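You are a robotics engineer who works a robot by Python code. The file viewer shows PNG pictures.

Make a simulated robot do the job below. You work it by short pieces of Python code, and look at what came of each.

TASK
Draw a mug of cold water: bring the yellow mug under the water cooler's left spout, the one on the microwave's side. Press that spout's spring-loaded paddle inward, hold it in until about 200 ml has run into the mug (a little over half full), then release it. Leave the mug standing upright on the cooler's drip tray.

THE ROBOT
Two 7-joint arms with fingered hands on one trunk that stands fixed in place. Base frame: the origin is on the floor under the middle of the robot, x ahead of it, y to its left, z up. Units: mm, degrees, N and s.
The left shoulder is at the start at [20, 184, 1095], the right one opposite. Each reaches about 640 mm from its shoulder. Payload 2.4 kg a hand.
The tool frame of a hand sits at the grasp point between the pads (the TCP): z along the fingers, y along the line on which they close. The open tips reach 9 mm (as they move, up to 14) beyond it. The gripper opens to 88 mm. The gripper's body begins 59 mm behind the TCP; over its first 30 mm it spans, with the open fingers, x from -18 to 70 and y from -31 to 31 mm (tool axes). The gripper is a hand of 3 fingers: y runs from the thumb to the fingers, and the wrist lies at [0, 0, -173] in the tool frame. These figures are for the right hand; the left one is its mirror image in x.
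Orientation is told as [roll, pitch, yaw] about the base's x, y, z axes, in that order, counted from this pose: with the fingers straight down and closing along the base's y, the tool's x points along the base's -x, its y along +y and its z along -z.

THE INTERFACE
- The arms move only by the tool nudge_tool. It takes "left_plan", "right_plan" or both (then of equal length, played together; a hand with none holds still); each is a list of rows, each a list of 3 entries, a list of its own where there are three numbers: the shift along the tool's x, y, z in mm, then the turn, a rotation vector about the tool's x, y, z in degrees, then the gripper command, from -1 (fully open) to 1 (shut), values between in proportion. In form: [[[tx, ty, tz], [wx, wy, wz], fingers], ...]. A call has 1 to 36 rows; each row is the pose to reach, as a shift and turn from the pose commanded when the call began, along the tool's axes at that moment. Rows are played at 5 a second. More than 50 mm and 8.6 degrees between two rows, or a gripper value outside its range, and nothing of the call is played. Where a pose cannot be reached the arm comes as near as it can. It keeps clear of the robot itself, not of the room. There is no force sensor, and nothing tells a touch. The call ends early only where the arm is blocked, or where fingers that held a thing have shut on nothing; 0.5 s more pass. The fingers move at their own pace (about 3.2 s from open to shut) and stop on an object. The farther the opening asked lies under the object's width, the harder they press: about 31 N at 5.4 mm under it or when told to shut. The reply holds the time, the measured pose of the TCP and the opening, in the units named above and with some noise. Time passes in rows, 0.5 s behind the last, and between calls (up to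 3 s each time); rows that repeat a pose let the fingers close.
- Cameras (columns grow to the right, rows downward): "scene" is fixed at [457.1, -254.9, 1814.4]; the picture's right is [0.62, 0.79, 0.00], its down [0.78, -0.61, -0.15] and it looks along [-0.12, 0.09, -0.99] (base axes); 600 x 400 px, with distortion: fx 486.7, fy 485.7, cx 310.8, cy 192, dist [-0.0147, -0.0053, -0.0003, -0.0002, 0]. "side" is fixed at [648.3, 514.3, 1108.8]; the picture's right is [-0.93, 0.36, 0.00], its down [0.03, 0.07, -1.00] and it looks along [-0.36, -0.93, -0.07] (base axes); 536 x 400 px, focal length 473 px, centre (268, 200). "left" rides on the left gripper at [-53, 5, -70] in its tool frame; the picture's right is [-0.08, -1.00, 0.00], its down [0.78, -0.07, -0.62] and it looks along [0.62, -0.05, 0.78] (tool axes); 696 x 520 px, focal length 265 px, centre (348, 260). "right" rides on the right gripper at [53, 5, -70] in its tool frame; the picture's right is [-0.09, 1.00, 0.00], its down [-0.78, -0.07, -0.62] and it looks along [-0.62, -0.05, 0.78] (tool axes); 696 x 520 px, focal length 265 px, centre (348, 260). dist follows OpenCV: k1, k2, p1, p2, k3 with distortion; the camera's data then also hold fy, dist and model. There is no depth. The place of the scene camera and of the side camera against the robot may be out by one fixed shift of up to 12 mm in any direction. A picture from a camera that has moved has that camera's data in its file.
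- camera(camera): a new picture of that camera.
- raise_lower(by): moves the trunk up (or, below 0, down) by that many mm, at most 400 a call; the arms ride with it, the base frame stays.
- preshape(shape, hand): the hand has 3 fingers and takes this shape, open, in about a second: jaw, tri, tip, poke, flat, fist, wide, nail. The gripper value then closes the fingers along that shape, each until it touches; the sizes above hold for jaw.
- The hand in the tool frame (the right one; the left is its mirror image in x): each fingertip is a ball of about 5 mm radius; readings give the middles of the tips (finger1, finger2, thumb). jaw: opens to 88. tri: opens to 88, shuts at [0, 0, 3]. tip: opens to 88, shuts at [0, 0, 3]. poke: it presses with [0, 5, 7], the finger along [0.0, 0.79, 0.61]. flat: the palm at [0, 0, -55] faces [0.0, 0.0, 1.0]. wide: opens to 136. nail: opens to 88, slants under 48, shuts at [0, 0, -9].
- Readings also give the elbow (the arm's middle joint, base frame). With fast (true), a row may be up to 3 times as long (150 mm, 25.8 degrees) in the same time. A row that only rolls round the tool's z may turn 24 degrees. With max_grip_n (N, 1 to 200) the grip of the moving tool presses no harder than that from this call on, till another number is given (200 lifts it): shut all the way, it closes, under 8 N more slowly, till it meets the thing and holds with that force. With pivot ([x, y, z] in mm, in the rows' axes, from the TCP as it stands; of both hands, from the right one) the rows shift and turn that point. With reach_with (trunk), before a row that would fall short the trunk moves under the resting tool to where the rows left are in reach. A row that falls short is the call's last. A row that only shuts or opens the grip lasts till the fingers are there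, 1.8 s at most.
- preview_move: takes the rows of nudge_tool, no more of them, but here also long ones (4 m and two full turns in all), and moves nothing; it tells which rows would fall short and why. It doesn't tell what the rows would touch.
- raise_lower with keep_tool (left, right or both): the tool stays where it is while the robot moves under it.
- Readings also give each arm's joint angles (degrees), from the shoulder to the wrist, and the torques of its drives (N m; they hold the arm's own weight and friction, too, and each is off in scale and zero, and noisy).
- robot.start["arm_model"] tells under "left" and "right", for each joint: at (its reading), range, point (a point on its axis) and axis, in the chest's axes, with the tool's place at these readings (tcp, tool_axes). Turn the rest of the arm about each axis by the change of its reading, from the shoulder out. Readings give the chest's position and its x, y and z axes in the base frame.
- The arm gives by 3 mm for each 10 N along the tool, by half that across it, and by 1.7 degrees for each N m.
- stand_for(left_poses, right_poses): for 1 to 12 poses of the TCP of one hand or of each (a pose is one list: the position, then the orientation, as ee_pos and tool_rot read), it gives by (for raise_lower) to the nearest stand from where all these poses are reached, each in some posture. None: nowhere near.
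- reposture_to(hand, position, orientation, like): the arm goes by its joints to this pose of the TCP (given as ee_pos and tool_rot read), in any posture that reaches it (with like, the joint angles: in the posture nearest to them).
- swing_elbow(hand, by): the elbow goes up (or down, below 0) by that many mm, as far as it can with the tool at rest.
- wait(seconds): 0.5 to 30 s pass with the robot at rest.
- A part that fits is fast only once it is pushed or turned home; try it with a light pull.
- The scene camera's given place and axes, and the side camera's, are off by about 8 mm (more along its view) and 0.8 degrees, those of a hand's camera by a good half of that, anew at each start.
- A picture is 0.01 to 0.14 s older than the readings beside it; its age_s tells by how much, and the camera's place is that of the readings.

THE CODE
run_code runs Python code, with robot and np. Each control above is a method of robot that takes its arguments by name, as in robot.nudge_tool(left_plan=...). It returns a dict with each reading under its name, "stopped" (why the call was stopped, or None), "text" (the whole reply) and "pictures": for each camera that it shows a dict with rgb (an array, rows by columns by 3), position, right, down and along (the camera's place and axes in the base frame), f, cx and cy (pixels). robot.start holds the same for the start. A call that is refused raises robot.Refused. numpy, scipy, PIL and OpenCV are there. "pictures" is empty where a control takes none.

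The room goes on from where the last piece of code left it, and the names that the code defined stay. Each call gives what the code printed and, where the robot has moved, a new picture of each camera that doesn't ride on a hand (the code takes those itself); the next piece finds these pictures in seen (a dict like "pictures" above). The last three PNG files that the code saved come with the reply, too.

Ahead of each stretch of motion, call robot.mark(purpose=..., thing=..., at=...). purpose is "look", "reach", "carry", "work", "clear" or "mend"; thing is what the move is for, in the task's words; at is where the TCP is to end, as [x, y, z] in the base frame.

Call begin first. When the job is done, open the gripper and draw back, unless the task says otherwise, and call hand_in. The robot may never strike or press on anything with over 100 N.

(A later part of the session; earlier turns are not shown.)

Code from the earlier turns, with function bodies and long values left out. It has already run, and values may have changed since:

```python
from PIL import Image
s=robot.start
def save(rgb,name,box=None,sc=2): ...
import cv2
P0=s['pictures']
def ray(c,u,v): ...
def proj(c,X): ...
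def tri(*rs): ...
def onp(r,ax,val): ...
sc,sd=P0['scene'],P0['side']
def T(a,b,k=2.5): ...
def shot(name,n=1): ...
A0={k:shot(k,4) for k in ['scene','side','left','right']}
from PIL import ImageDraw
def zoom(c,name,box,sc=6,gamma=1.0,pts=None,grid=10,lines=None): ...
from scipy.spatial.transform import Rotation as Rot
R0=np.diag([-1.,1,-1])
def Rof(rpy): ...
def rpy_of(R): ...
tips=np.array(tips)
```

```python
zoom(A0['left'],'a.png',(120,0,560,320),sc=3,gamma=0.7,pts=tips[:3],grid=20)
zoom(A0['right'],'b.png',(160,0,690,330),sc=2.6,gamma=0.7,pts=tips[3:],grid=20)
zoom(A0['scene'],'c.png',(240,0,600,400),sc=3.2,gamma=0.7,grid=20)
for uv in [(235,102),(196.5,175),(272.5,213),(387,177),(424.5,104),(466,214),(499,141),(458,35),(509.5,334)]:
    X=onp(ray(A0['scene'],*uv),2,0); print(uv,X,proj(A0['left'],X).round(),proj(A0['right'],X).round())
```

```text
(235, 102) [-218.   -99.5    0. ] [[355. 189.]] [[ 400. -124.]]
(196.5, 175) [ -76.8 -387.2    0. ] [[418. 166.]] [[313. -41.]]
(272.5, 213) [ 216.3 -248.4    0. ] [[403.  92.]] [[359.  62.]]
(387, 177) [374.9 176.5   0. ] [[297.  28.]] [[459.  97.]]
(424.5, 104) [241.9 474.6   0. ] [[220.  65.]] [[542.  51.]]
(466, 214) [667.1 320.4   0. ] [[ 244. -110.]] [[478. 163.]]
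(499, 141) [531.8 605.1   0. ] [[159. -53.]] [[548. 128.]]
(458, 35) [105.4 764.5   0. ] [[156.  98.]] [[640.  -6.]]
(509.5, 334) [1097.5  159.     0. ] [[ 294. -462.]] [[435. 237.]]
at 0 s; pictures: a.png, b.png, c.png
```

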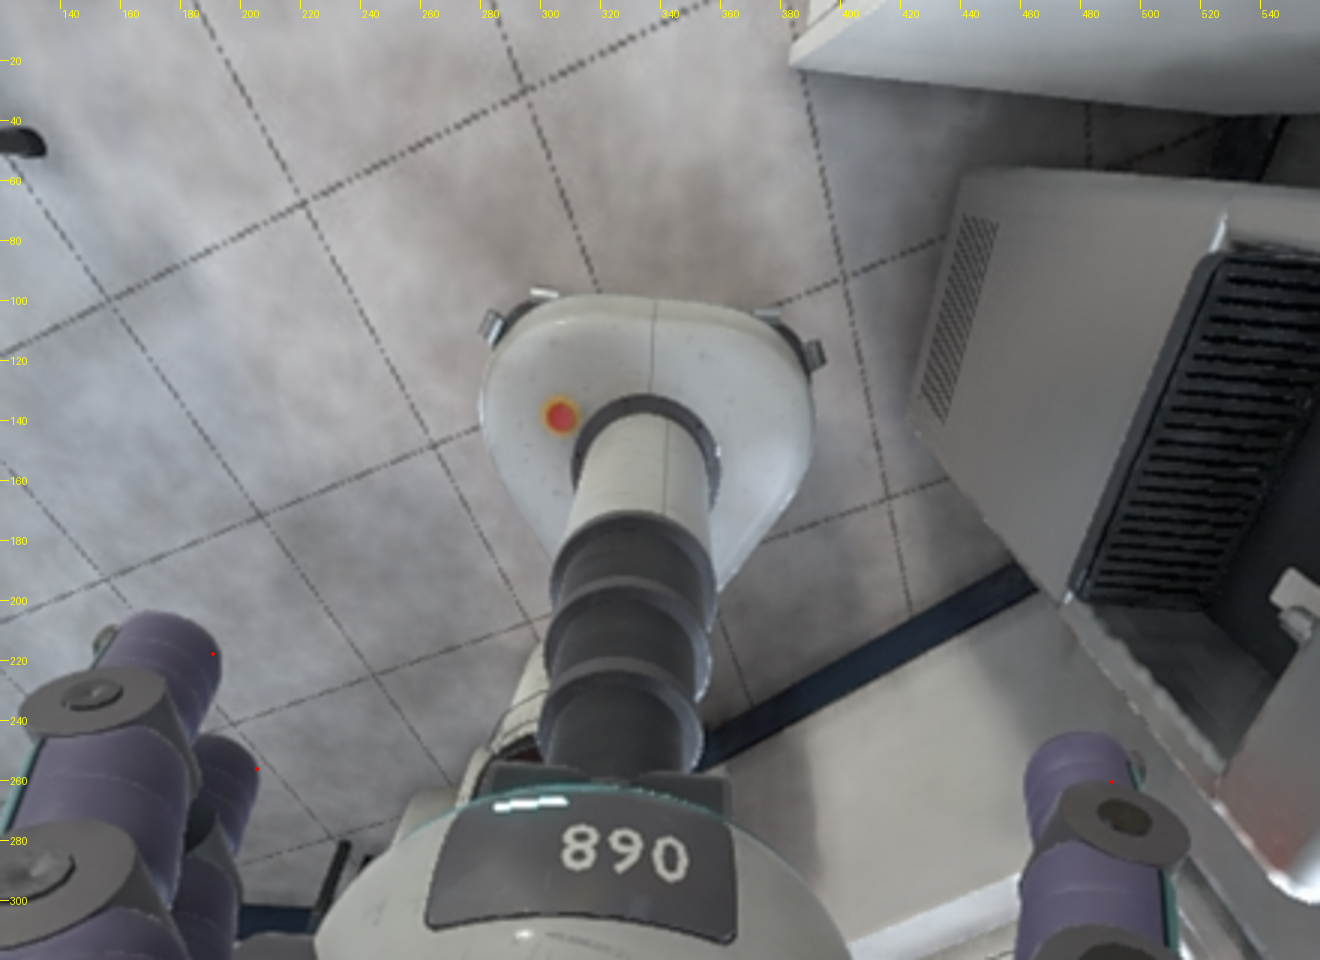

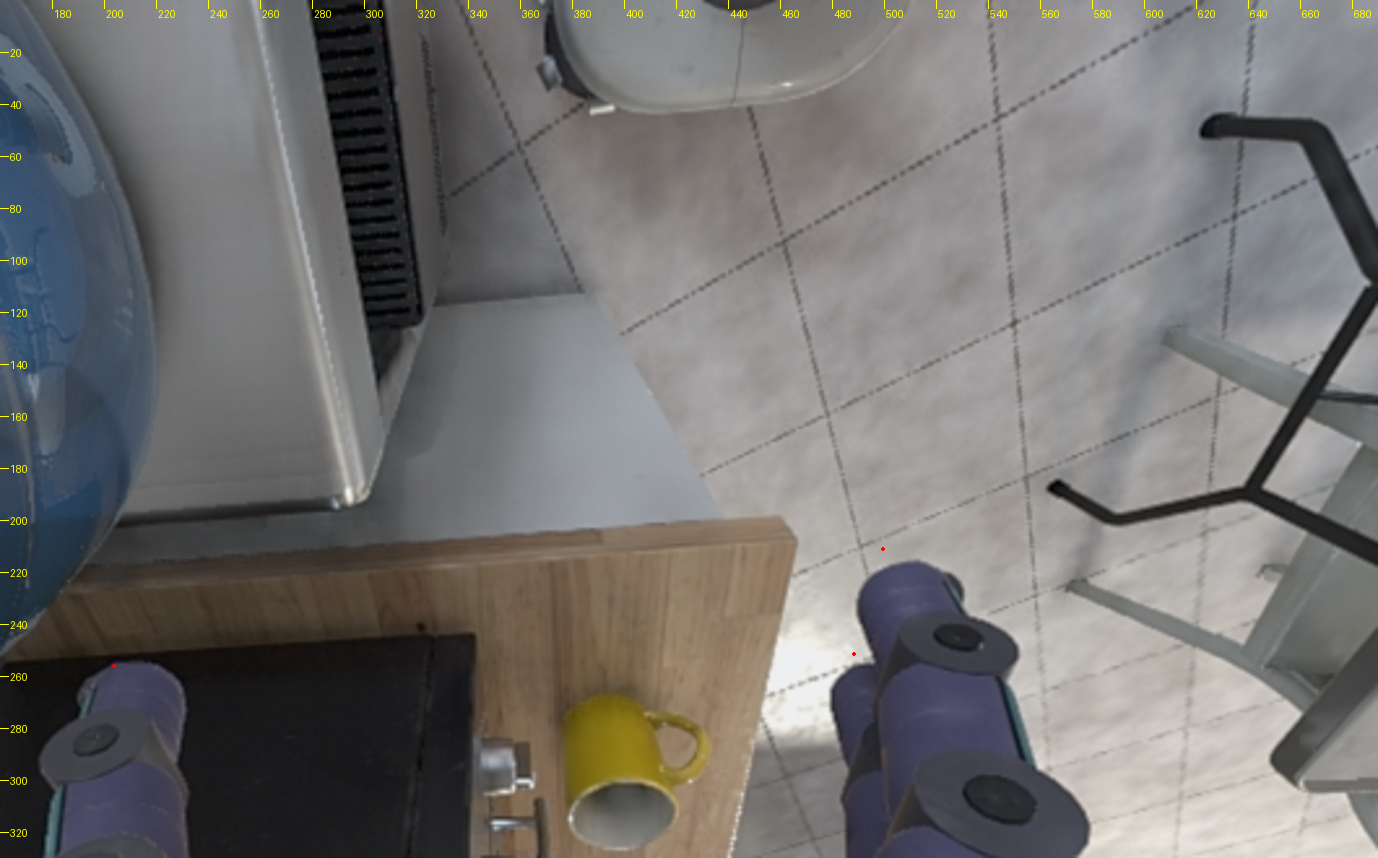

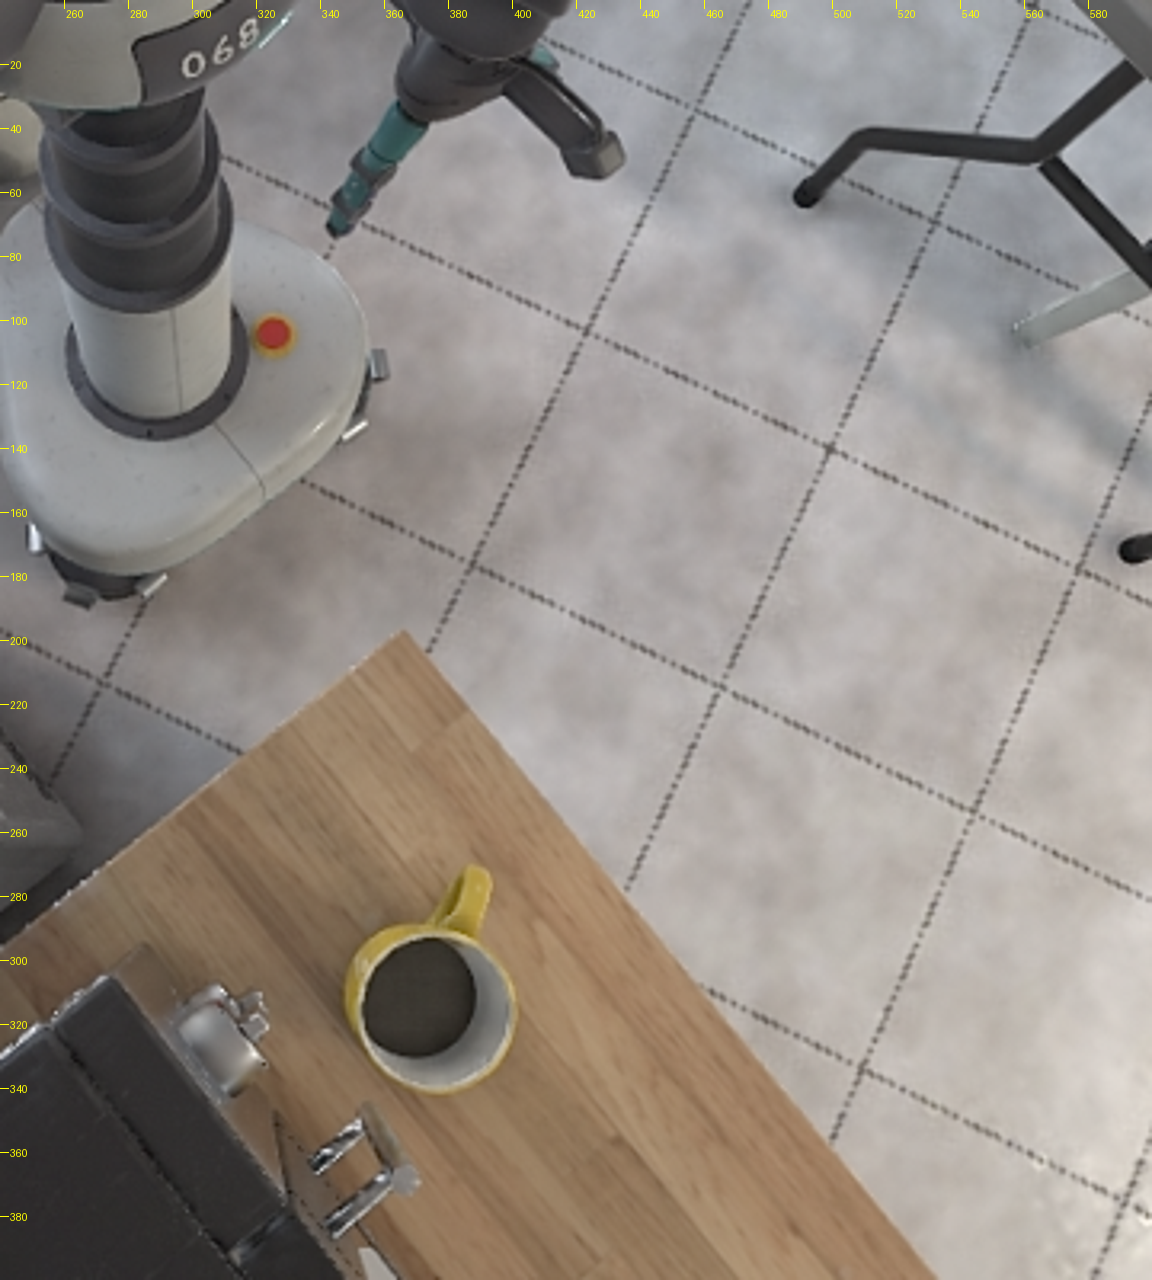

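```python
from scipy.optimize import least_squares
views={'sc':('scene',A0['scene']),'sd':('side',A0['side']),'L0':('left',A0['left']),'R0':('right',A0['right'])}
obs={
'lf1':{'sd':(409.7,81.5),'L0':(174.5,222,5)},'lf2':{'sd':(420.3,82.8)},'lth':{'sd':(368.6,93.3),'sc':(345.6,70.2,1.5),'L0':(479.3,261.5,5)},
'rf1':{'sd':(340.7,74.3),'sc':(201.5,102.5,1.5),'R0':(511,234,5)},'rf2':{'sd':(333.3,73.5),'sc':(209.3,112.9,1.5)},'rth':{'sd':(311.9,82.5),'sc':(134,161,1.5),'R0':(212.7,271.5,5)},
'ctop':{'sc':(366.2,196.7),'sd':(272.7,300.4),'R0':(467,208)},
'cbot':{'sd':(272.9,327.5),'R0':(460.5,198.3)},
'mwtop':{'sc':(274.4,304.4),'sd':(201.8,121.2),'R0':(340,372,2)},
'mwbot':{'sd':(202.7,261),'R0':(342.6,243.6)},
'rim':{'sc':(377,316.3),'sd':(142.8,226.3),'R0':(399.7,313.6)},
'pbl':{'sd':(281.5,315.5),'L0':(585,131)},'pbr':{'sd':(290.8,314.5),'L0':(576.5,142.5)},
'wbl':{'sd':(325.3,310.5),'L0':(550,189)},'wbr':{'sd':(334.3,309.3),'L0':(543,199.5)},
'spl':{'sd':(290.6,296.5),'L0':(585.5,146)},'spr':{'sd':(335,292),'L0':(549,206)},
'D':{'sd':(307.8,244.5),'L0':(607.3,179.5)},
'trayBR':{'sd':(348,341),'L0':(521,203)},
'estop':{'sc':(325.3,104.2),'L0':(306.9,138.7)},
'f1':{'sc':(272.7,213.4),'L0':(401.3,92.7),'R0':(360,57.3)},
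'f2':{'sc':(387.6,176.8),'L0':(295.3,30.3),'R0':(461.7,93)},
'f3':{'sc':(423.8,103.2),'L0':(221.3,68),'R0':(544.2,45)},
'f4':{'sc':(466,214.7),'R0':(478.7,159.2)},
'f5':{'sc':(499.7,140.4),'R0':(550,124.2)},
'f6':{'sc':(457.8,34.2),'L0':(157,100)},
'f7':{'sc':(196.5,175),'L0':(416.2,165.8)},
'f8':{'sc':(577.5,178),'R0':(555,182.8)},
'f9':{'sc':(532,69.5),'R0':(635.3,82.3)},
}
known={k:(tips[i],1.0) for i,k in enumerate(['lf1','lf2','lth','rf1','rf2','rth'])}
floor=[k for k in obs if k[0]=='f']
CN=['scene','side','left','right']
def corr(c,x):
    B=np.array([c['right'],c['down'],c['along']]).T
    B2=B@Rot.from_rotvec(np.radians(x[3:6])).as_matrix()
    d=dict(c); d['position']=np.array(c['position'])+B@x[:3]; d['right'],d['down'],d['along']=B2.T
    return d
extra=[]
def BA(verbose=True):
    names=list(obs)
    X0=[]
    for k in names:
        if k in known: X0.append(known[k][0])
        else: X0.append(tri(*[ray(views[v][1],*uv[:2]) for v,uv in obs[k].items()])[0])
    def res(z,rep=False):
        C={n:z[6*i:6*i+6] for i,n in enumerate(CN)}; X=z[24:].reshape(-1,3); r=[]
        for n in CN:
            a,b=(9,0.7) if n in('scene','side') else (3,0.35)
            r+=list(C[n][:3]/a)+list(C[n][3:]/b)
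        V={v:corr(c,C[n]) for v,(n,c) in views.items()}
        for k,x in zip(names,X):
            e=[]
            for v,uv in obs[k].items():
                d=(proj(V[v],x)[0]-uv[:2]); e.append((v,d.round(1).tolist())); r+=list(d/(uv[2] if len(uv)>2 else 0.7))
            if k in known: r+=list((x-known[k][0])/known[k][1])
            if k in floor: r.append(x[2]/1.0)
            if rep: print(k,x.round(1),e)
        D=dict(zip(names,X))
        for f in extra: r+=list(np.atleast_1d(f(D)))
        return np.array(r)
    o=least_squares(res,np.r_[np.zeros(24),np.ravel(X0)],loss='soft_l1',x_scale='jac')
    if verbose: res(o.x,True); print(o.x[:24].reshape(4,6).round(2))
    return {n:o.x[6*i:6*i+6] for i,n in enumerate(CN)},dict(zip(names,o.x[24:].reshape(-1,3)))
extra=[lambda D:(D['mwtop']-D['mwbot'])[:2]/1.5, lambda D:[(D['pbl'][2]-D[k][2])/.5 for k in('pbr','wbl','wbr')], lambda D:(D['spl'][2]-D['spr'][2])/.5]
CC,XX=BA()
```

```text
lf1 [ 283.2   30.9 1201.8] [('sd', [-0.2, -0.3]), ('L0', [2.0, -2.2])]
lf2 [ 267.5   30.7 1200.8] [('sd', [-0.2, 0.1])]
lth [ 275.   -68.8 1201.5] [('sd', [-0.0, -0.2]), ('sc', [0.5, -0.0]), ('L0', [1.2, -1.0])]
rf1 [ 219.3 -242.9 1260.3] [('sd', [0.4, 0.1]), ('sc', [-0.2, 0.2]), ('R0', [-2.9, -4.7])]
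rf2 [ 234.5 -242.9 1260.3] [('sd', [0.2, 0.3]), ('sc', [-0.2, -0.2])]
rth [ 227.1 -342.3 1261.3] [('sd', [-0.0, -0.2]), ('sc', [-0.0, -0.7]), ('R0', [-0.2, -1.6])]
ctop [ 406.2 -100.4  911.2] [('sc', [-0.1, 0.0]), ('sd', [-0.0, 0.0]), ('R0', [0.1, 0.0])]
cbot [406.3 -99.3 872.5] [('sd', [-0.0, -0.0]), ('R0', [0.0, -0.0])]
mwtop [ 451.8 -324.  1177.5] [('sc', [0.2, 0.2]), ('sd', [0.1, -0.1]), ('R0', [-1.1, -0.8])]
mwbot [ 452.6 -324.2  927. ] [('sd', [0.2, -0.1]), ('R0', [0.1, -0.1])]
rim [ 568.  -226.1 1007.6] [('sc', [-0.5, -0.2]), ('sd', [-0.0, 0.4]), ('R0', [0.2, 1.3])]
pbl [ 247.1 -444.7  764.5] [('sd', [-0.1, -0.0]), ('L0', [-0.0, 0.0])]
pbr [ 227.1 -441.8  764.6] [('sd', [-0.6, 0.3]), ('L0', [-0.1, 0.3])]
wbl [ 138.2 -443.3  764.5] [('sd', [-0.2, -0.3]), ('L0', [-0.2, 0.0])]
wbr [ 115.  -441.9  764.5] [('sd', [-0.0, -0.1]), ('L0', [-0.0, 0.0])]
spl [ 233.3 -420.8  811.9] [('sd', [1.0, 0.3]), ('L0', [0.3, -0.2])]
spr [ 123.6 -421.3  811.8] [('sd', [0.6, -0.1]), ('L0', [0.2, -0.3])]
D [ 221.1 -368.2  935.4] [('sd', [-0.2, -0.0]), ('L0', [-0.1, 0.1])]
trayBR [  61.2 -470.4  670.7] [('sd', [-0.5, -0.0]), ('L0', [-0.3, 0.3])]
estop [ 55.9 111.1 248.8] [('sc', [0.2, 0.3]), ('L0', [-0.1, 0.4])]
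f1 [ 201.1 -245.9   -0. ] [('sc', [-0.1, -0.0]), ('L0', [0.2, -0.3]), ('R0', [0.2, -0.2])]
f2 [359.2 178.3   0. ] [('sc', [0.2, -0.3]), ('L0', [0.0, -0.1]), ('R0', [-0.4, -0.1])]
f3 [224.1 471.1   0. ] [('sc', [-0.1, 0.0]), ('L0', [-0.1, -0.1]), ('R0', [-0.0, -0.1])]
f4 [650.5 314.1  -0. ] [('sc', [-0.1, -0.1]), ('R0', [0.0, 0.1])]
f5 [516.7 602.9   0. ] [('sc', [0.0, 0.1]), ('R0', [0.0, -0.1])]
f6 [ 91.2 761.7  -0. ] [('sc', [-0.1, 0.1]), ('L0', [-0.2, 0.1])]
f7 [ -90.1 -380.3   -0. ] [('sc', [0.3, 0.0]), ('L0', [0.3, 0.4])]
f8 [808.2 737.5  -0. ] [('sc', [-0.1, -0.1]), ('R0', [0.1, 0.3])]
f9 [381.8 895.1   0. ] [('sc', [0.1, -0.1]), ('R0', [-0.2, -0.1])]
[[-1.373e+01 -3.790e+00  1.988e+01  3.000e-01  1.600e-01  2.700e-01]
 [-4.000e+00  2.970e+00  8.280e+00 -3.600e-01  1.800e-01 -3.000e-02]
 [ 4.320e+00 -9.100e-01  6.600e-01 -5.300e-01 -2.800e-01  1.800e-01]
 [-2.600e+00 -4.980e+00 -5.800e-01 -2.100e-01 -7.000e-02 -1.000e-02]]
at 0 s; pictures: none, as the robot has not moved
```

```python
np.set_printoptions(suppress=True,precision=2,linewidth=160)
V={v:corr(c,CC[n]) for v,(n,c) in views.items()}
SC,SD,L0,R0c=V['sc'],V['sd'],V['L0'],V['R0']
def circ(c,r,n=48):
    a=np.linspace(0,2*np.pi,n,endpoint=False); return np.array(c)+np.c_[r*np.cos(a),r*np.sin(a),0*a]
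print('handle',tri(ray(SC,390,271),ray(SD,175,256),ray(R0c,433.3,288.5)))
print('handle at z', [onp(ray(SC,390.3,271.3),2,z) for z in (955,965,975)])
for nm,uv in dict(trayFL=(272,373),trayFR=(371,357),trayFRb=(371,367),).items(): print(nm,onp(ray(SD,*uv),2,671),onp(ray(SD,*uv),1,-365))
for nm,uv in dict(hoodL=(267,270.5),hoodR=(372,263),hoodtop=(320,222),pilL=(267,320),pilR=(372,320),outL=(255,280),outR=(382,280)).items(): print(nm,onp(ray(SD,*uv),1,-370),onp(ray(SD,*uv),1,-380))
for nm,uv in dict(bodyc=(292,280.5),bodytop=(292,274.5),bodyl=(286.7,280),bodyr=(297.3,280)).items(): print(nm,onp(ray(SD,*uv),0,236))
for uv in [(176,167),(236,245),(205,203)]: print('tray sc',onp(ray(SC,*uv),2,671))
for uv in [(309,5),(323,122)]: print('tray R',onp(ray(R0c,*uv),2,671))
mc=np.array([568,-226.1,0])
pts=np.r_[circ(mc+[0,0,1007.8],41),circ(mc+[0,0,911],39)]
zoom(SD,'a.png',(100,205,200,305),sc=9,pts=pts)
zoom(SC,'b.png',(330,255,430,355),sc=9,pts=pts)
zoom(R0c,'c.png',(360,250,450,340),sc=10,pts=pts)
```

```text
handle (array([ 532.4, -160. ,  974.5]), [1.8, 2.1, 3.2])
handle at z [array([ 533.4, -157.6,  955. ]), array([ 532.3, -158.9,  965. ]), array([ 531.2, -160.1,  975. ])]
trayFL [ 298.2 -373.1  671. ] [ 301.4 -365.   675. ]
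trayFR [  61.8 -368.   671. ] [  63.8 -365.   672.5]
trayFRb [  91.1 -323.7  671. ] [  63.3 -365.   649.4]
hoodL [ 310.6 -370.   887.7] [ 306.7 -380.   885.3]
hoodR [  62.4 -370.   883.9] [  55.7 -380.   881.3]
hoodtop [ 191.9 -370.   980.7] [ 186.7 -380.   979.3]
pilL [ 310.5 -370.   785.6] [ 306.6 -380.   782. ]
pilR [  59.6 -370.   754.8] [  52.9 -380.   750.8]
outL [ 336.3 -370.   870.6] [ 332.7 -380.   867.9]
outR [  35.3 -370.   843.3] [  28.3 -380.   840.3]
bodyc [ 236.  -412.9  850.3]
bodytop [ 236.  -413.1  863.4]
bodyl [ 236.  -441.6  844.6]
bodyr [ 236.  -385.8  857.8]
tray sc [  63.1 -363.   671. ]
tray sc [ 297.4 -362.5  671. ]
tray sc [ 174.6 -360.3  671. ]
tray R [ 103.2 -355.8  671. ]
tray R [ 294.6 -358.   671. ]
at 0 s; pictures: a.png, b.png, c.png
```

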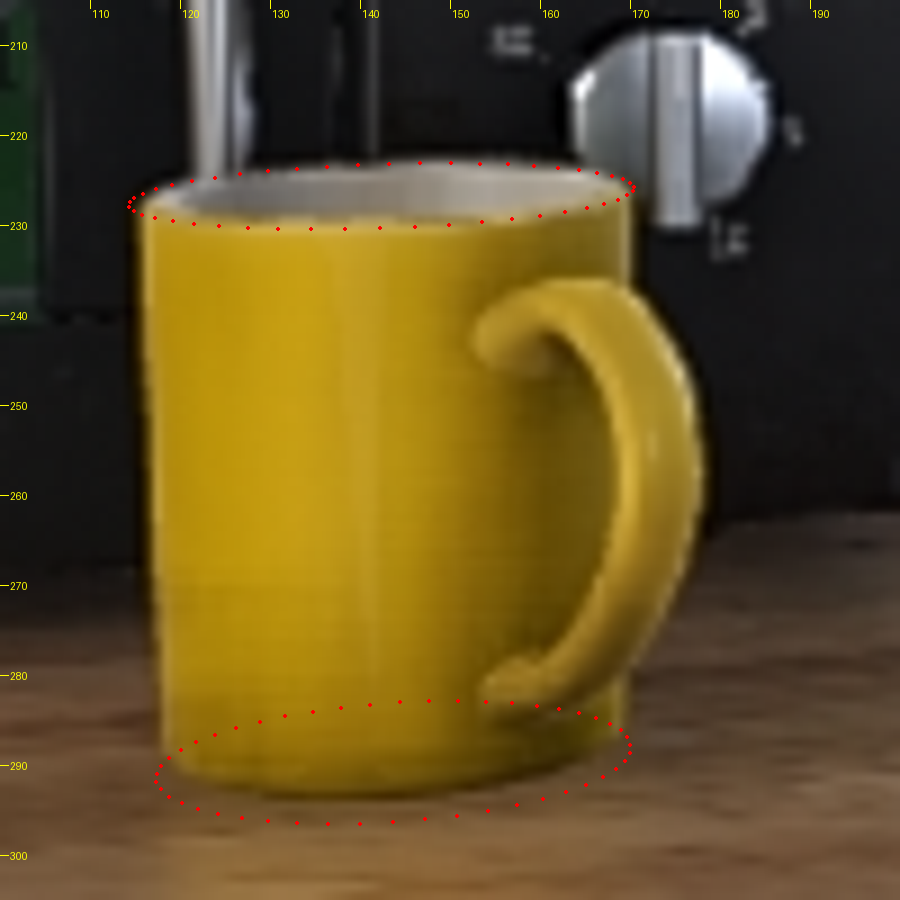

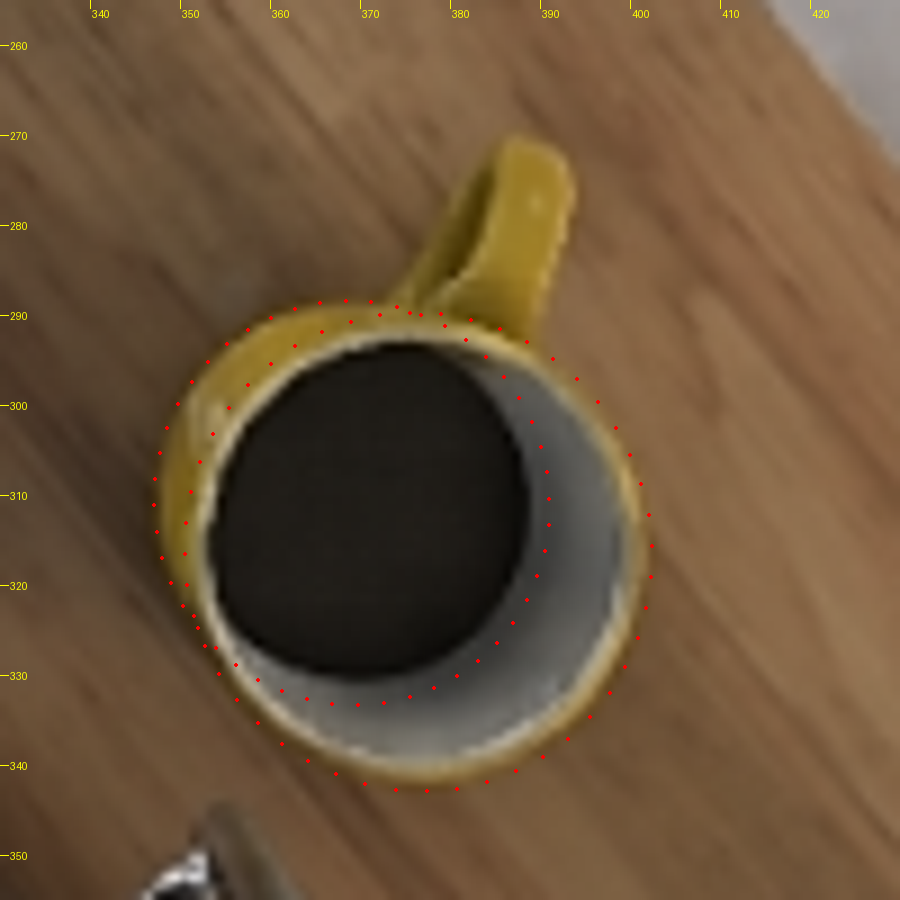

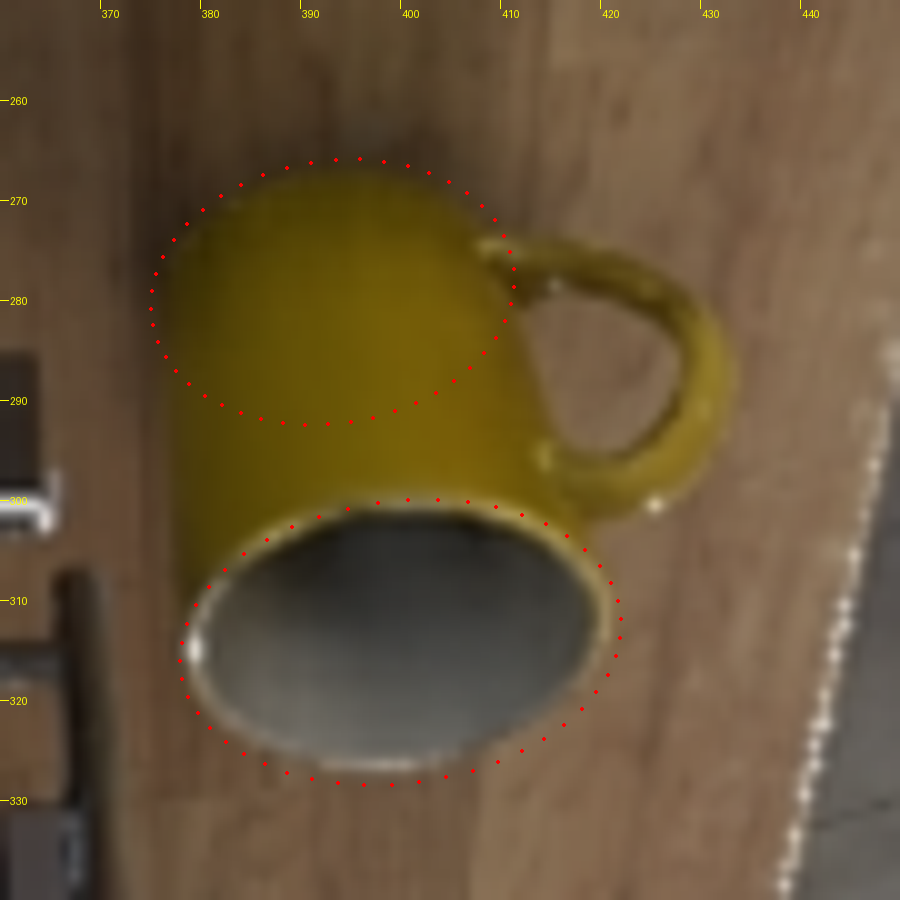

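```python
zoom(SD,'a.png',(290,0,480,110),sc=7,gamma=0.55)
zoom(SC,'b.png',(30,0,230,180),sc=6,gamma=0.55)
pR=np.array(s['right_ee_pos']);RR=Rof(s['right_tool_rot'])
tl=lambda X:((np.array(X)-pR)@RR).round(1)
for nm,uv,x in [('th_dist',(196.5,284),7),('th_mid',(193,345),8),('f_dist',(528.5,245),15),('f_mid',(544,306.7),16)]:
    print(nm,tl(onp(ray(R0c,*uv),0,pR[0]-x)))
print('box',tl(tri(ray(SC,172.5,145),ray(SD,303.5,36.5))[0]),tri(ray(SC,172.5,145),ray(SD,303.5,36.5)))
mc=np.array([567.5,-226.6,0]); ha=np.radians(117.3); hd=np.array([np.cos(ha),np.sin(ha),0]); hn=np.array([-hd[1],hd[0],0])
def onplane(r,p,n):
    o,d=r; return o+d*((np.array(p)-o)@n)/(d@n)
for uv in [(417.5,301.8),(421,302),(425.5,301),(430,297.5),(433.3,289),(431.5,281),(425,275.5),(415,273.3),(428,288),(421,295.5)]:
    for off in (-7,0,7):
        X=onplane(ray(R0c,*uv),mc+off*hn,hn); print(uv,off,round((X-mc)@hd,1),round(X[2],1),end=' | ')
    print()
for uv in [(156,237.5),(160,236.2),(165,235.8),(169,236.7),(174,242),(178,257)]:
    for off in (-7,0,7):
        X=onplane(ray(SD,*uv),mc+off*hn,hn); print(uv,off,round((X-mc)@hd,1),round(X[2],1),end=' | ')
    print()
print('bottle',onp(ray(SD,293,38),1,-530),onp(ray(SD,238,120),1,-530),onp(ray(SD,350,120),1,-530),onp(ray(SD,293,210),1,-530))
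print(onp(ray(R0c,221,128),2,1100),onp(ray(R0c,221,128),2,1060))
print('knobs',tri(ray(SD,175,162),ray(R0c,368,342)),tri(ray(SD,175.5,219),ray(R0c,365,293)),'handle',tri(ray(SD,123,142),ray(R0c,374,389),ray(SC,366,368.5)))
```

```text
th_dist [  7.  -45.5 -12.4]
th_mid [  8.1 -35.9 -33.7]
f_dist [ 15.   43.6 -14.6]
f_mid [ 16.1  35.7 -34.8]
box [-41.4  -1.2 -69.6] (array([ 268.2, -293.4, 1333.7]), [0.9, 0.9])
(417.5, 301.8) -7 37.2 987.8 | (417.5, 301.8) 0 38.8 994.0 | (417.5, 301.8) 7 40.4 1000.2 | 
(421, 302) -7 43.5 991.4 | (421, 302) 0 45.0 997.5 | (421, 302) 7 46.5 1003.6 | 
(425.5, 301) -7 52.1 993.0 | (425.5, 301) 0 53.4 999.1 | (425.5, 301) 7 54.8 1005.2 | 
(430, 297.5) -7 61.9 989.0 | (430, 297.5) 0 63.1 995.2 | (430, 297.5) 7 64.3 1001.4 | 
(433.3, 289) -7 72.7 972.4 | (433.3, 289) 0 73.7 978.9 | (433.3, 289) 7 74.7 985.4 | 
(431.5, 281) -7 74.6 951.3 | (431.5, 281) 0 75.5 958.1 | (431.5, 281) 7 76.4 965.0 | 
(425, 275.5) -7 66.1 930.2 | (425, 275.5) 0 67.2 937.4 | (425, 275.5) 7 68.3 944.6 | 
(415, 273.3) -7 47.9 912.5 | (415, 273.3) 0 49.4 920.1 | (415, 273.3) 7 50.8 927.6 | 
(428, 288) -7 63.9 965.0 | (428, 288) 0 65.1 971.6 | (428, 288) 7 66.2 978.2 | 
(421, 295.5) -7 46.9 976.3 | (421, 295.5) 0 48.4 982.7 | (421, 295.5) 7 49.8 989.1 | 
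(156, 237.5) -7 42.5 996.4 | (156, 237.5) 0 32.6 994.5 | (156, 237.5) 7 22.6 992.6 | 
(160, 236.2) -7 52.3 999.3 | (160, 236.2) 0 42.5 997.5 | (160, 236.2) 7 32.7 995.6 | 
(165, 235.8) -7 64.2 1001.2 | (165, 235.8) 0 54.6 999.3 | (165, 235.8) 7 45.0 997.5 | 
(169, 236.7) -7 73.4 1000.8 | (169, 236.7) 0 64.0 999.0 | (169, 236.7) 7 54.6 997.2 | 
(174, 242) -7 84.6 994.6 | (174, 242) 0 75.4 992.7 | (174, 242) 7 66.2 990.7 | 
(178, 257) -7 93.0 974.6 | (178, 257) 0 84.0 972.3 | (178, 257) 7 74.9 970.1 | 
bottle [ 183.8 -530.  1394.9] [ 319.4 -530.  1200.6] [  27.3 -530.  1210.1] [ 181.6 -530.   990.4]
[ 211.4 -395.7 1100. ] [ 218.5 -414.  1060. ]
knobs (array([ 506.4, -289.2, 1105.1]), [0.4, 0.4]) (array([ 505.9, -289.2, 1008.4]), [1.8, 1.8]) handle (array([ 589.7, -284.7, 1135.7]), [1.4, 1.8, 1.1])
at 0 s; pictures: a.png, b.png
```

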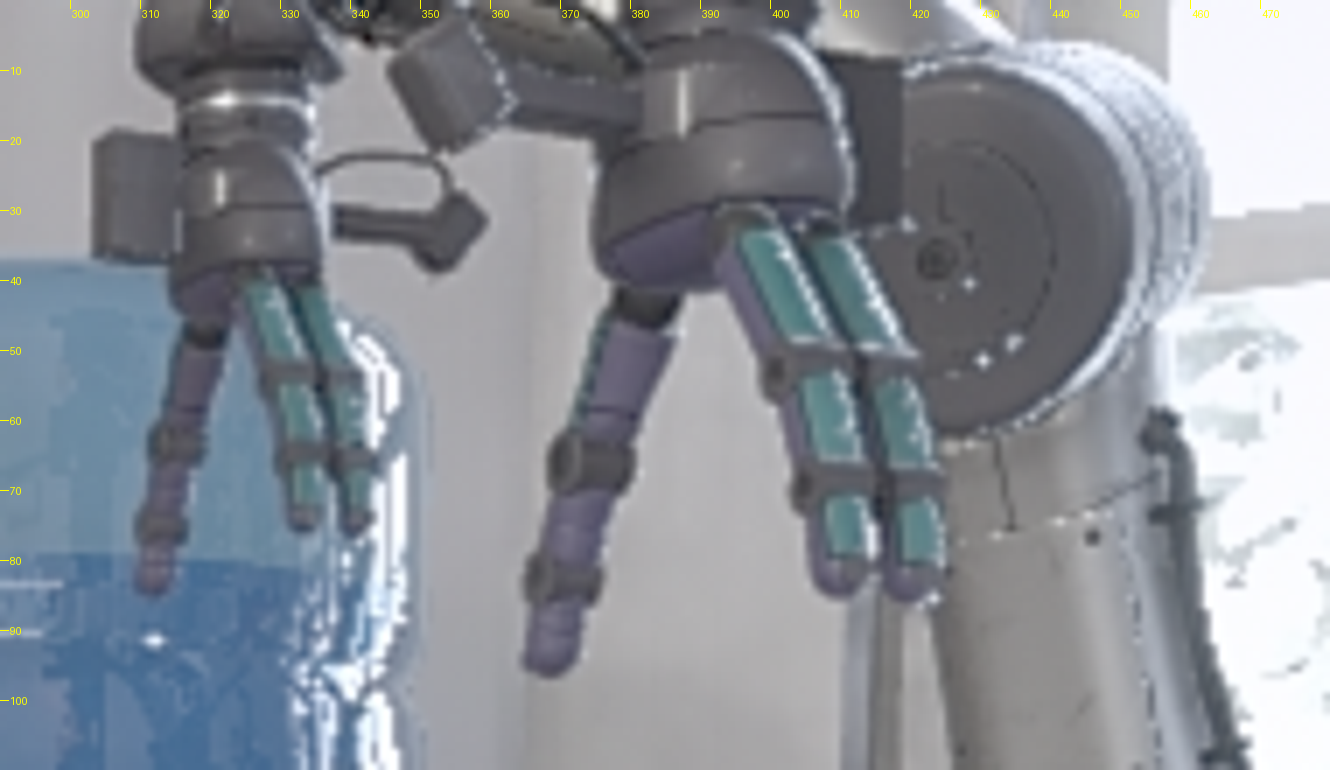

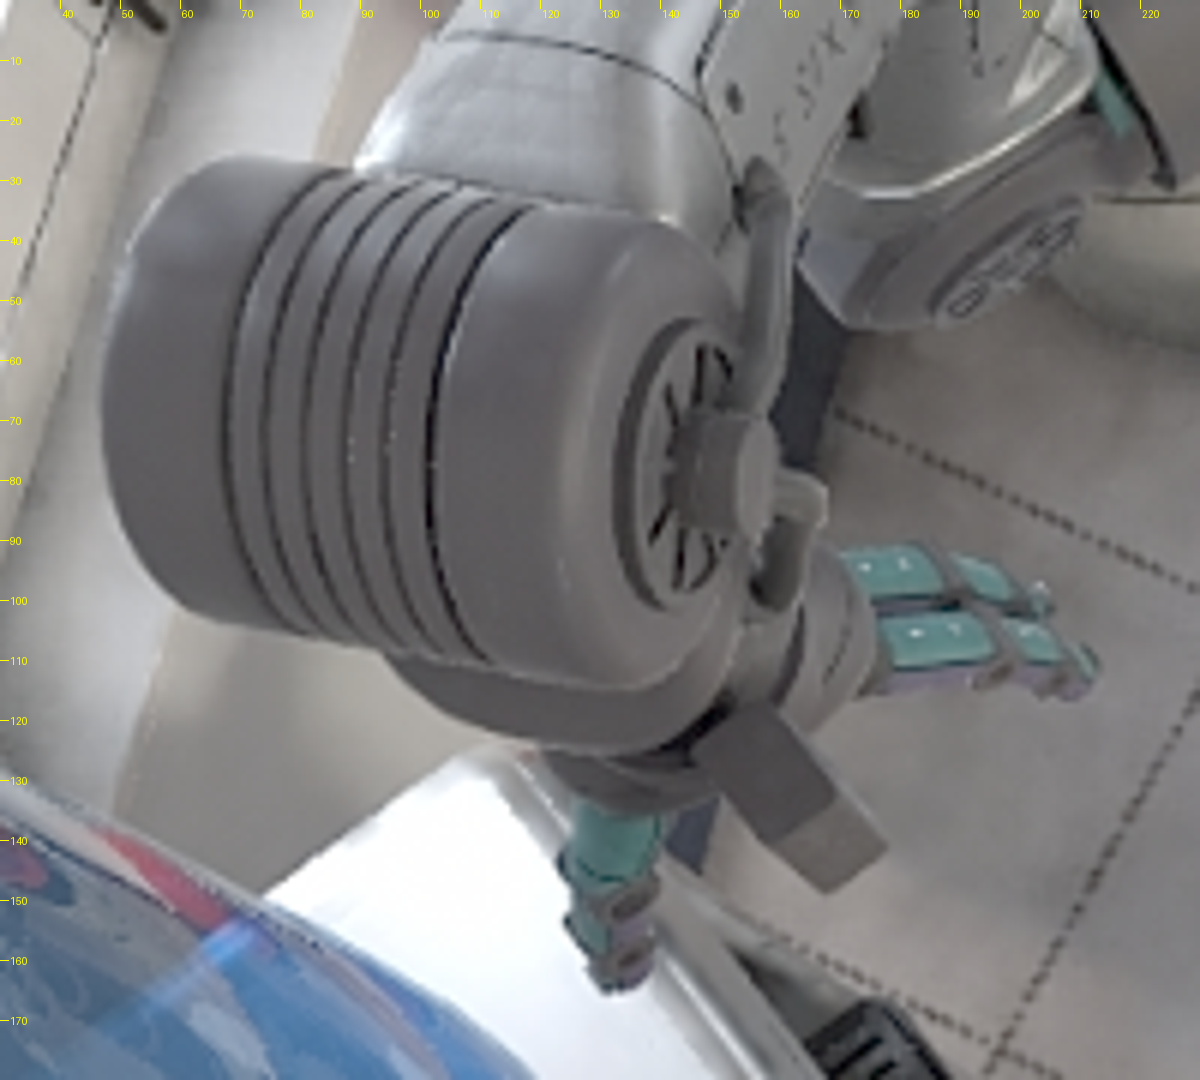

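```python
AM=s['arm_model']; chest=np.array([0,0,1095.])
def fk(q,h='right',ch=None):
    m=AM[h]; R=np.eye(3); t=np.zeros(3); pts=[]
    for i in range(7):
        p=np.array(m['point'][i]);a=np.array(m['axis'][i]);a=a/np.linalg.norm(a)
        pts.append(R@p+t)
        Ri=Rot.from_rotvec(a*np.radians(q[i]-m['at'][i])).as_matrix()
        t=t+R@(p-Ri@p); R=R@Ri
    c=chest if ch is None else ch
    return R@np.array(m['tcp'])+t+c, R@np.array(m['tool_axes']).T, np.array(pts)+c
lo,hi=np.array(AM['right']['range']).T
def Rt(phi,th,roll=0):
    phi,th=np.radians([phi,th]); z=np.array([np.cos(phi)*np.cos(th),np.sin(phi)*np.cos(th),-np.sin(th)])
    x=np.array([np.cos(phi)*np.sin(th),np.sin(phi)*np.sin(th),np.cos(th)]); return np.c_[x,np.cross(z,x),z]@Rot.from_euler('z',roll,degrees=True).as_matrix()
def ik(p,R,q0,w=0.01,ch=None,elb=None):
    def f(q):
        a,B,pts=fk(q,ch=ch); r=np.r_[a-p,200*Rot.from_matrix(B@R.T).as_rotvec(),w*(q-q0)]
        if elb is not None: r=np.r_[r,0.02*(pts[3]-elb)]
        return r
    o=least_squares(f,np.clip(q0,lo+.5,hi-.5),bounds=(lo,hi))
    return o.x,np.linalg.norm(o.fun[:6])
rng=np.random.default_rng(0)
def sols(p,R,n=25,ch=None):
    out=[]
    for i in range(n):
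        q,e=ik(np.array(p,float),R,rng.uniform(lo,hi),w=0.002,ch=ch)
        if e<0.5: out.append(q)
    return sorted(out,key=lambda q:(q[5]>0,q[2]))
for nm,p,R in [('grasp-35',[562.5,-223,986],Rt(-35,28)),('grasp-45',[563,-222,986],Rt(-45,28)),('press-90',[236,-415,758],Rt(-90,28)),('press-70',[234,-415,758],Rt(-70,28)),('front',[270,-295,900],Rt(-60,28))]:
    print(nm)
    for q in sols(p,R,16): print(q.round(0),fk(q)[2][3].round(0),fk(q)[2][5].round(0))
```

```text
grasp-35
[ 113.  -22.  -26.   62.  -53.  -20. -167.] [ 238. -107. 1162.] [ 437. -135. 1067.]
[ 115.  -15.  -13.   62.  -73.  -26. -159.] [ 241. -127. 1171.] [ 437. -135. 1067.]
[ 115.   -0.   13.   62. -100.  -42. -157.] [ 247. -177. 1174.] [ 437. -135. 1067.]
[ 107.   14.   44.   62. -123.  -59. -166.] [ 251. -226. 1148.] [ 437. -135. 1067.]
[ 101.   20.   60.   62. -135.  -66. -172.] [ 251. -243. 1125.] [ 437. -135. 1067.]
[  83.   23.   97.   62. -159.  -76.  172.] [ 249. -253. 1070.] [ 437. -135. 1067.]
[111.   9.  32.  62.  65.  53.  18.] [ 250. -209. 1161.] [ 437. -135. 1067.]
[109.  13.  39.  62.  60.  57.  16.] [ 251. -220. 1153.] [ 437. -135. 1067.]
[108.  14.  43.  62.  57.  59.  15.] [ 251. -225. 1149.] [ 437. -135. 1067.]
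[81. 23. 99. 62. 20. 76. -9.] [ 249. -253. 1065.] [ 437. -135. 1067.]
[ 76.  21. 111.  62.  11.  78. -15.] [ 247. -248. 1047.] [ 437. -135. 1067.]
[ 66.  16. 133.  62.  -4.  79. -27.] [ 243. -230. 1017.] [ 437. -135. 1067.]
[ 61.  10. 147.  62. -15.  77. -35.] [ 239. -212. 1001.] [ 437. -135. 1067.]
grasp-45
[ 109.   -4.   15.   48.  -89.  -53. -165.] [ 254. -162. 1148.] [ 455. -114. 1067.]
[  98.   11.   59.   48. -129.  -71. -172.] [ 259. -207. 1115.] [ 455. -114. 1067.]
[ 69.   6. 139.  48. 164. -81. 157.] [ 251. -192. 1027.] [ 455. -114. 1067.]
[  67.  -23. -147.   48.  -81.   57.  -45.] [ 237. -105. 1027.] [ 455. -114. 1067.]
[91. 13. 77. 48. 37. 76.  2.] [ 259. -214. 1096.] [ 455. -114. 1067.]
[84. 14. 97. 48. 20. 80. -5.] [ 257. -216. 1072.] [ 455. -114. 1067.]
[ 77.  12. 115.  48.   5.  82. -12.] [ 255. -210. 1051.] [ 455. -114. 1067.]
[ 74.  10. 124.  48.  -3.  82. -16.] [ 254. -204. 1041.] [ 455. -114. 1067.]
[ 67.   3. 147.  48. -23.  80. -26.] [ 249. -184. 1022.] [ 455. -114. 1067.]
press-90
[ 81. -10. -29.  97. -93. -33. -71.] [ 251. -155. 1034.] [ 236. -262.  839.]
[ 84.  -2. -20.  97. -99. -43. -73.] [ 256. -186. 1047.] [ 236. -262.  839.]
[  88.   13.   -6.   97. -109.  -58.  -78.] [ 251. -240. 1060.] [ 236. -262.  839.]
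[ 70. -23. -48.  97. 107.  15. 104.] [ 228. -109. 1000.] [ 236. -262.  839.]
[ 85.  -0. -18.  97.  79.  45. 107.] [ 256. -192. 1049.] [ 236. -262.  839.]
[ 85.   2. -17.  97.  78.  46. 107.] [ 256. -198. 1051.] [ 236. -262.  839.]
[ 88.  13.  -6.  97.  70.  59. 102.] [ 251. -242. 1060.] [ 236. -262.  839.]
[81. 43. 27. 97. 48. 87. 85.] [ 198. -338. 1045.] [ 236. -262.  839.]
[ 32.  59. 101.  97.  13. 106.  54.] [ 101. -376.  974.] [ 236. -262.  839.]
press-70
[ -10.  -13. -147.  107.  129.  -45.  144.] [  -1. -146.  858.] [ 182. -271.  839.]
[ -10.  -13. -147.  107.  129.  -45.  144.] [  -1. -146.  858.] [ 182. -271.  839.]
[ 159.  143.   -9.  107.  148.  -83. -171.] [ -24. -325.  905.] [ 182. -271.  839.]
[  -6.   58.  141.  107.  164.  -93. -148.] [  25. -379.  954.] [ 182. -271.  839.]
[  -6.   58.  141.  107.  164.  -93. -148.] [  25. -379.  954.] [ 182. -271.  839.]
[  -6.   58.  141.  107.  164.  -93. -148.] [  25. -379.  954.] [ 182. -271.  839.]
[ 66. -23. -47. 107.  49.  34. 156.] [ 220. -108.  986.] [ 182. -271.  839.]
[170. 124. -34. 107. -19.  92.  28.] [  16. -373.  946.] [ 182. -271.  839.]
[170. 125. -33. 107. -19.  92.  28.] [  15. -373.  946.] [ 182. -271.  839.]
[ 86.  30.   3. 107.  36.  79. 103.] [ 226. -301. 1055.] [ 182. -271.  839.]
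[ 84.  41.  13. 107.  29.  86.  92.] [ 201. -336. 1051.] [ 182. -271.  839.]
[ 84.  42.  14. 107.  29.  86.  91.] [ 199. -339. 1050.] [ 182. -271.  839.]
[ 77.  54.  30. 107.  20.  92.  79.] [ 163. -369. 1038.] [ 182. -271.  839.]
[ 55.  65.  61. 107.   8.  96.  63.] [ 114. -390. 1014.] [ 182. -271.  839.]
[ 40.  67.  81. 107.   2.  96.  56.] [  92. -394. 1002.] [ 182. -271.  839.]
front
[ 122.   -6.    4.  140. -120.  -70.  -73.] [ 235. -157. 1200.] [ 194. -163.  981.]
[ 103.   44.   37.  140. -139. -115. -108.] [ 203. -339. 1117.] [ 194. -163.  981.]
[122.  -0.   6. 140.  59.  75. 104.] [ 237. -179. 1199.] [ 194. -163.  981.]
[118.  17.  15. 140.  55.  91.  94.] [ 235. -249. 1182.] [ 194. -163.  981.]
[111.  35.  28. 140.  48. 107.  81.] [ 218. -311. 1145.] [ 194. -163.  981.]
[103.  44.  37. 140.  41. 115.  72.] [ 203. -339. 1116.] [ 194. -163.  981.]
[103.  44.  37. 140.  41. 115.  72.] [ 203. -339. 1116.] [ 194. -163.  981.]
[103.  44.  37. 140.  41. 115.  72.] [ 203. -339. 1116.] [ 194. -163.  981.]
at 0 s; pictures: none, as the robot has not moved
```

```python
RIM=1008.
def grasp_pose(c,rimz,phi,th,h,d):
    u=np.array([np.cos(np.radians(phi)),np.sin(np.radians(phi)),0]); return np.array([c[0],c[1],rimz-h])-d*u,Rt(phi,th)
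prof=np.array([(39,995),(45,997.5),(53,998.5),(58,997),(63,994),(69,987),(73.7,978),(76,965),(75,952),(67,937)])
tt=np.linspace(0,9,60);prof=np.c_[np.interp(tt,range(10),prof[:,0]),np.interp(tt,range(10),prof[:,1])]
HP=np.array([mc+r*hd+o*hn+[0,0,z] for r,z in prof for o in(-6,-3,0,3,6)])
def seg(a,b,r0,r1): return [(*(np.array(a)*(1-t)+np.array(b)*t),r0*(1-t)+r1*t) for t in np.linspace(0,1,10)]
def finger(x,sg): return seg((x,sg*47,3),(x,sg*43,-13),6,6.5)+seg((x,sg*43,-13),(x,sg*35,-34),6.5,7)+seg((x,sg*35,-34),(x,sg*20,-60),7.5,8)
parts={'thumb':np.array(finger(0,-1)),'low':np.array(finger(-8,1)),'palm':np.array([(-14,y,z,4) for y in range(-27,28,3) for z in range(-90,-58,3)]),'box':np.array([(x,y,-69,0) for x in range(-42,-14,3) for y in(-8,-4,0,4,8)])}
for phi in (-30,-35,-40,-45):
  for th,h,d in [(26,20,8),(30,22,8),(33,24,8)]:
    p,R=grasp_pose(mc,RIM,phi,th,h,d); H=(HP-p)@R
    print(phi,th,h,d,{k:round(float((np.linalg.norm(H[:,None]-v[None,:,:3],axis=2)-v[None,:,3]).min()),1) for k,v in parts.items()})
q0=np.array(s['right_joint angles'])
pg,Rg=grasp_pose(mc,RIM,-38,30,22,8)
for back,up in [(90,0),(120,40)]:
  pp=pg-back*Rg[:,2]+[0,0,up]
  for seed in ([115,5,20,80,70,50,20],[100,25,60,80,40,70,5],[120,-10,-5,80,-80,-30,-150]):
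    q1,e=ik(pp,Rg,np.array(seed,float)); print('pre',pp,q1.round(),e)
    for t in np.linspace(0,1,9):
        a,B,pts=fk(q0+(q1-q0)*t); print('   ',a.round(),'wr',pts[5].round(),'el',pts[3].round())
```

```text
-30 26 20 8 {'thumb': -2.2, 'low': 39.1, 'palm': 10.3, 'box': 31.1}
-30 30 22 8 {'thumb': -1.7, 'low': 38.9, 'palm': 10.7, 'box': 31.2}
-30 33 24 8 {'thumb': -1.7, 'low': 38.5, 'palm': 10.8, 'box': 31.0}
-35 26 20 8 {'thumb': -0.4, 'low': 35.1, 'palm': 8.3, 'box': 26.4}
-35 30 22 8 {'thumb': 0.2, 'low': 34.9, 'palm': 9.0, 'box': 26.6}
-35 33 24 8 {'thumb': 0.2, 'low': 34.6, 'palm': 9.2, 'box': 26.5}
-40 26 20 8 {'thumb': 1.5, 'low': 30.7, 'palm': 6.9, 'box': 21.8}
-40 30 22 8 {'thumb': 2.2, 'low': 30.6, 'palm': 7.9, 'box': 22.4}
-40 33 24 8 {'thumb': 2.3, 'low': 30.5, 'palm': 8.2, 'box': 22.4}
-45 26 20 8 {'thumb': 3.8, 'low': 26.2, 'palm': 6.0, 'box': 17.5}
-45 30 22 8 {'thumb': 4.5, 'low': 26.2, 'palm': 7.1, 'box': 18.5}
-45 33 24 8 {'thumb': 4.7, 'low': 26.1, 'palm': 7.5, 'box': 18.9}
pre [ 499.78 -173.69 1031.  ] [130.   2.  28.  84.  79.  60.  28.] 0.0007096460397254226
    [ 226. -293. 1265.] wr [ 226. -293. 1439.] el [  94. -157. 1322.]
    [ 320. -215. 1243.] wr [ 281. -285. 1396.] el [ 115. -161. 1315.]
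    [ 379. -131. 1260.] wr [ 326. -270. 1348.] el [ 135. -165. 1306.]
    [ 417.  -84. 1307.] wr [ 361. -248. 1298.] el [ 153. -168. 1295.]
    [ 451.  -94. 1348.] wr [ 384. -219. 1250.] el [ 170. -171. 1283.]
    [ 492. -145. 1344.] wr [ 396. -187. 1205.] el [ 184. -173. 1271.]
    [ 526. -200. 1274.] wr [ 399. -151. 1167.] el [ 197. -176. 1258.]
    [ 534. -216. 1155.] wr [ 393. -116. 1138.] el [ 209. -178. 1244.]
    [ 500. -174. 1031.] wr [ 382.  -81. 1118.] el [ 218. -181. 1231.]
pre [ 499.78 -173.69 1031.  ] [108.  22.  67.  84.  49.  88.  14.] 0.0008370152644880826
    [ 226. -293. 1265.] wr [ 226. -293. 1439.] el [  94. -157. 1322.]
    [ 316. -208. 1219.] wr [ 305. -288. 1372.] el [ 127. -170. 1310.]
    [ 363. -116. 1215.] wr [ 362. -267. 1299.] el [ 157. -181. 1293.]
    [ 391.  -63. 1249.] wr [ 396. -234. 1229.] el [ 182. -192. 1273.]
    [ 426.  -68. 1288.] wr [ 410. -195. 1171.] el [ 202. -202. 1251.]
    [ 472. -119. 1288.] wr [ 409. -154. 1130.] el [ 219. -213. 1228.]
    [ 512. -175. 1229.] wr [ 401. -118. 1109.] el [ 230. -224. 1205.]
    [ 525. -200. 1129.] wr [ 391.  -93. 1106.] el [ 238. -236. 1182.]
    [ 500. -174. 1031.] wr [ 382.  -81. 1118.] el [ 243. -250. 1159.]
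pre [ 499.78 -173.69 1031.  ] [ 136.  -19.    3.   84.  -76.  -37. -153.] 0.0007035914022202669
    [ 226. -293. 1265.] wr [ 226. -293. 1439.] el [  94. -157. 1322.]
    [ 312. -282. 1240.] wr [ 270. -276. 1408.] el [ 111. -151. 1315.]
    [ 392. -255. 1220.] wr [ 309. -256. 1372.] el [ 127. -145. 1307.]
    [ 457. -221. 1204.] wr [ 341. -232. 1332.] el [ 142. -139. 1298.]
    [ 506. -192. 1188.] wr [ 366. -205. 1289.] el [ 156. -133. 1287.]
    [ 536. -175. 1166.] wr [ 382. -176. 1245.] el [ 168. -126. 1276.]
    [ 548. -169. 1132.] wr [ 391. -146. 1200.] el [ 179. -120. 1264.]
    [ 536. -171. 1085.] wr [ 390. -114. 1158.] el [ 189. -113. 1251.]
    [ 500. -174. 1031.] wr [ 382.  -81. 1118.] el [ 197. -106. 1239.]
pre [ 479.3  -157.69 1086.  ] [139.   3.  33.  87.  85.  65.  21.] 0.0010019907694111085
    [ 226. -293. 1265.] wr [ 226. -293. 1439.] el [  94. -157. 1322.]
    [ 317. -210. 1248.] wr [ 277. -285. 1399.] el [ 111. -161. 1317.]
    [ 369. -123. 1276.] wr [ 319. -268. 1355.] el [ 127. -165. 1310.]
    [ 397.  -79. 1334.] wr [ 350. -244. 1312.] el [ 142. -168. 1302.]
    [ 424.  -94. 1385.] wr [ 372. -213. 1270.] el [ 155. -171. 1294.]
    [ 460. -149. 1386.] wr [ 382. -177. 1234.] el [ 166. -173. 1286.]
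    [ 496. -202. 1320.] wr [ 383. -139. 1204.] el [ 177. -176. 1278.]
    [ 508. -210. 1205.] wr [ 376. -101. 1184.] el [ 186. -179. 1269.]
    [ 479. -158. 1086.] wr [ 361.  -65. 1173.] el [ 194. -182. 1261.]
pre [ 479.3  -157.69 1086.  ] [116.  21.  71.  87.  56.  94.  11.] 0.001096902754369515
    [ 226. -293. 1265.] wr [ 226. -293. 1439.] el [  94. -157. 1322.]
    [ 313. -203. 1224.] wr [ 302. -287. 1375.] el [ 124. -169. 1312.]
    [ 354. -109. 1229.] wr [ 356. -264. 1306.] el [ 150. -180. 1297.]
    [ 375.  -58. 1273.] wr [ 389. -228. 1242.] el [ 173. -190. 1281.]
    [ 404.  -68. 1319.] wr [ 402. -184. 1191.] el [ 192. -200. 1263.]
    [ 446. -121. 1324.] wr [ 400. -140. 1159.] el [ 207. -210. 1244.]
    [ 487. -175. 1270.] wr [ 390. -102. 1146.] el [ 219. -220. 1226.]
    [ 503. -191. 1175.] wr [ 375.  -76. 1152.] el [ 227. -232. 1207.]
    [ 479. -158. 1086.] wr [ 361.  -65. 1173.] el [ 233. -246. 1189.]
pre [ 479.3  -157.69 1086.  ] [ 146.  -16.   10.   87.  -71.  -43. -162.] 0.0015412060746307255
    [ 226. -293. 1265.] wr [ 226. -293. 1439.] el [  94. -157. 1322.]
    [ 313. -280. 1244.] wr [ 266. -277. 1410.] el [ 107. -152. 1317.]
    [ 393. -248. 1232.] wr [ 300. -256. 1379.] el [ 118. -147. 1312.]
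    [ 456. -211. 1229.] wr [ 329. -231. 1344.] el [ 128. -142. 1306.]
    [ 501. -181. 1225.] wr [ 351. -202. 1309.] el [ 138. -137. 1299.]
    [ 527. -164. 1212.] wr [ 365. -170. 1272.] el [ 147. -131. 1293.]
    [ 535. -160. 1184.] wr [ 372. -136. 1237.] el [ 155. -125. 1285.]
    [ 520. -160. 1139.] wr [ 370. -101. 1203.] el [ 162. -119. 1278.]
    [ 479. -158. 1086.] wr [ 361.  -65. 1173.] el [ 168. -114. 1271.]
at 0 s; pictures: none, as the robot has not moved
```

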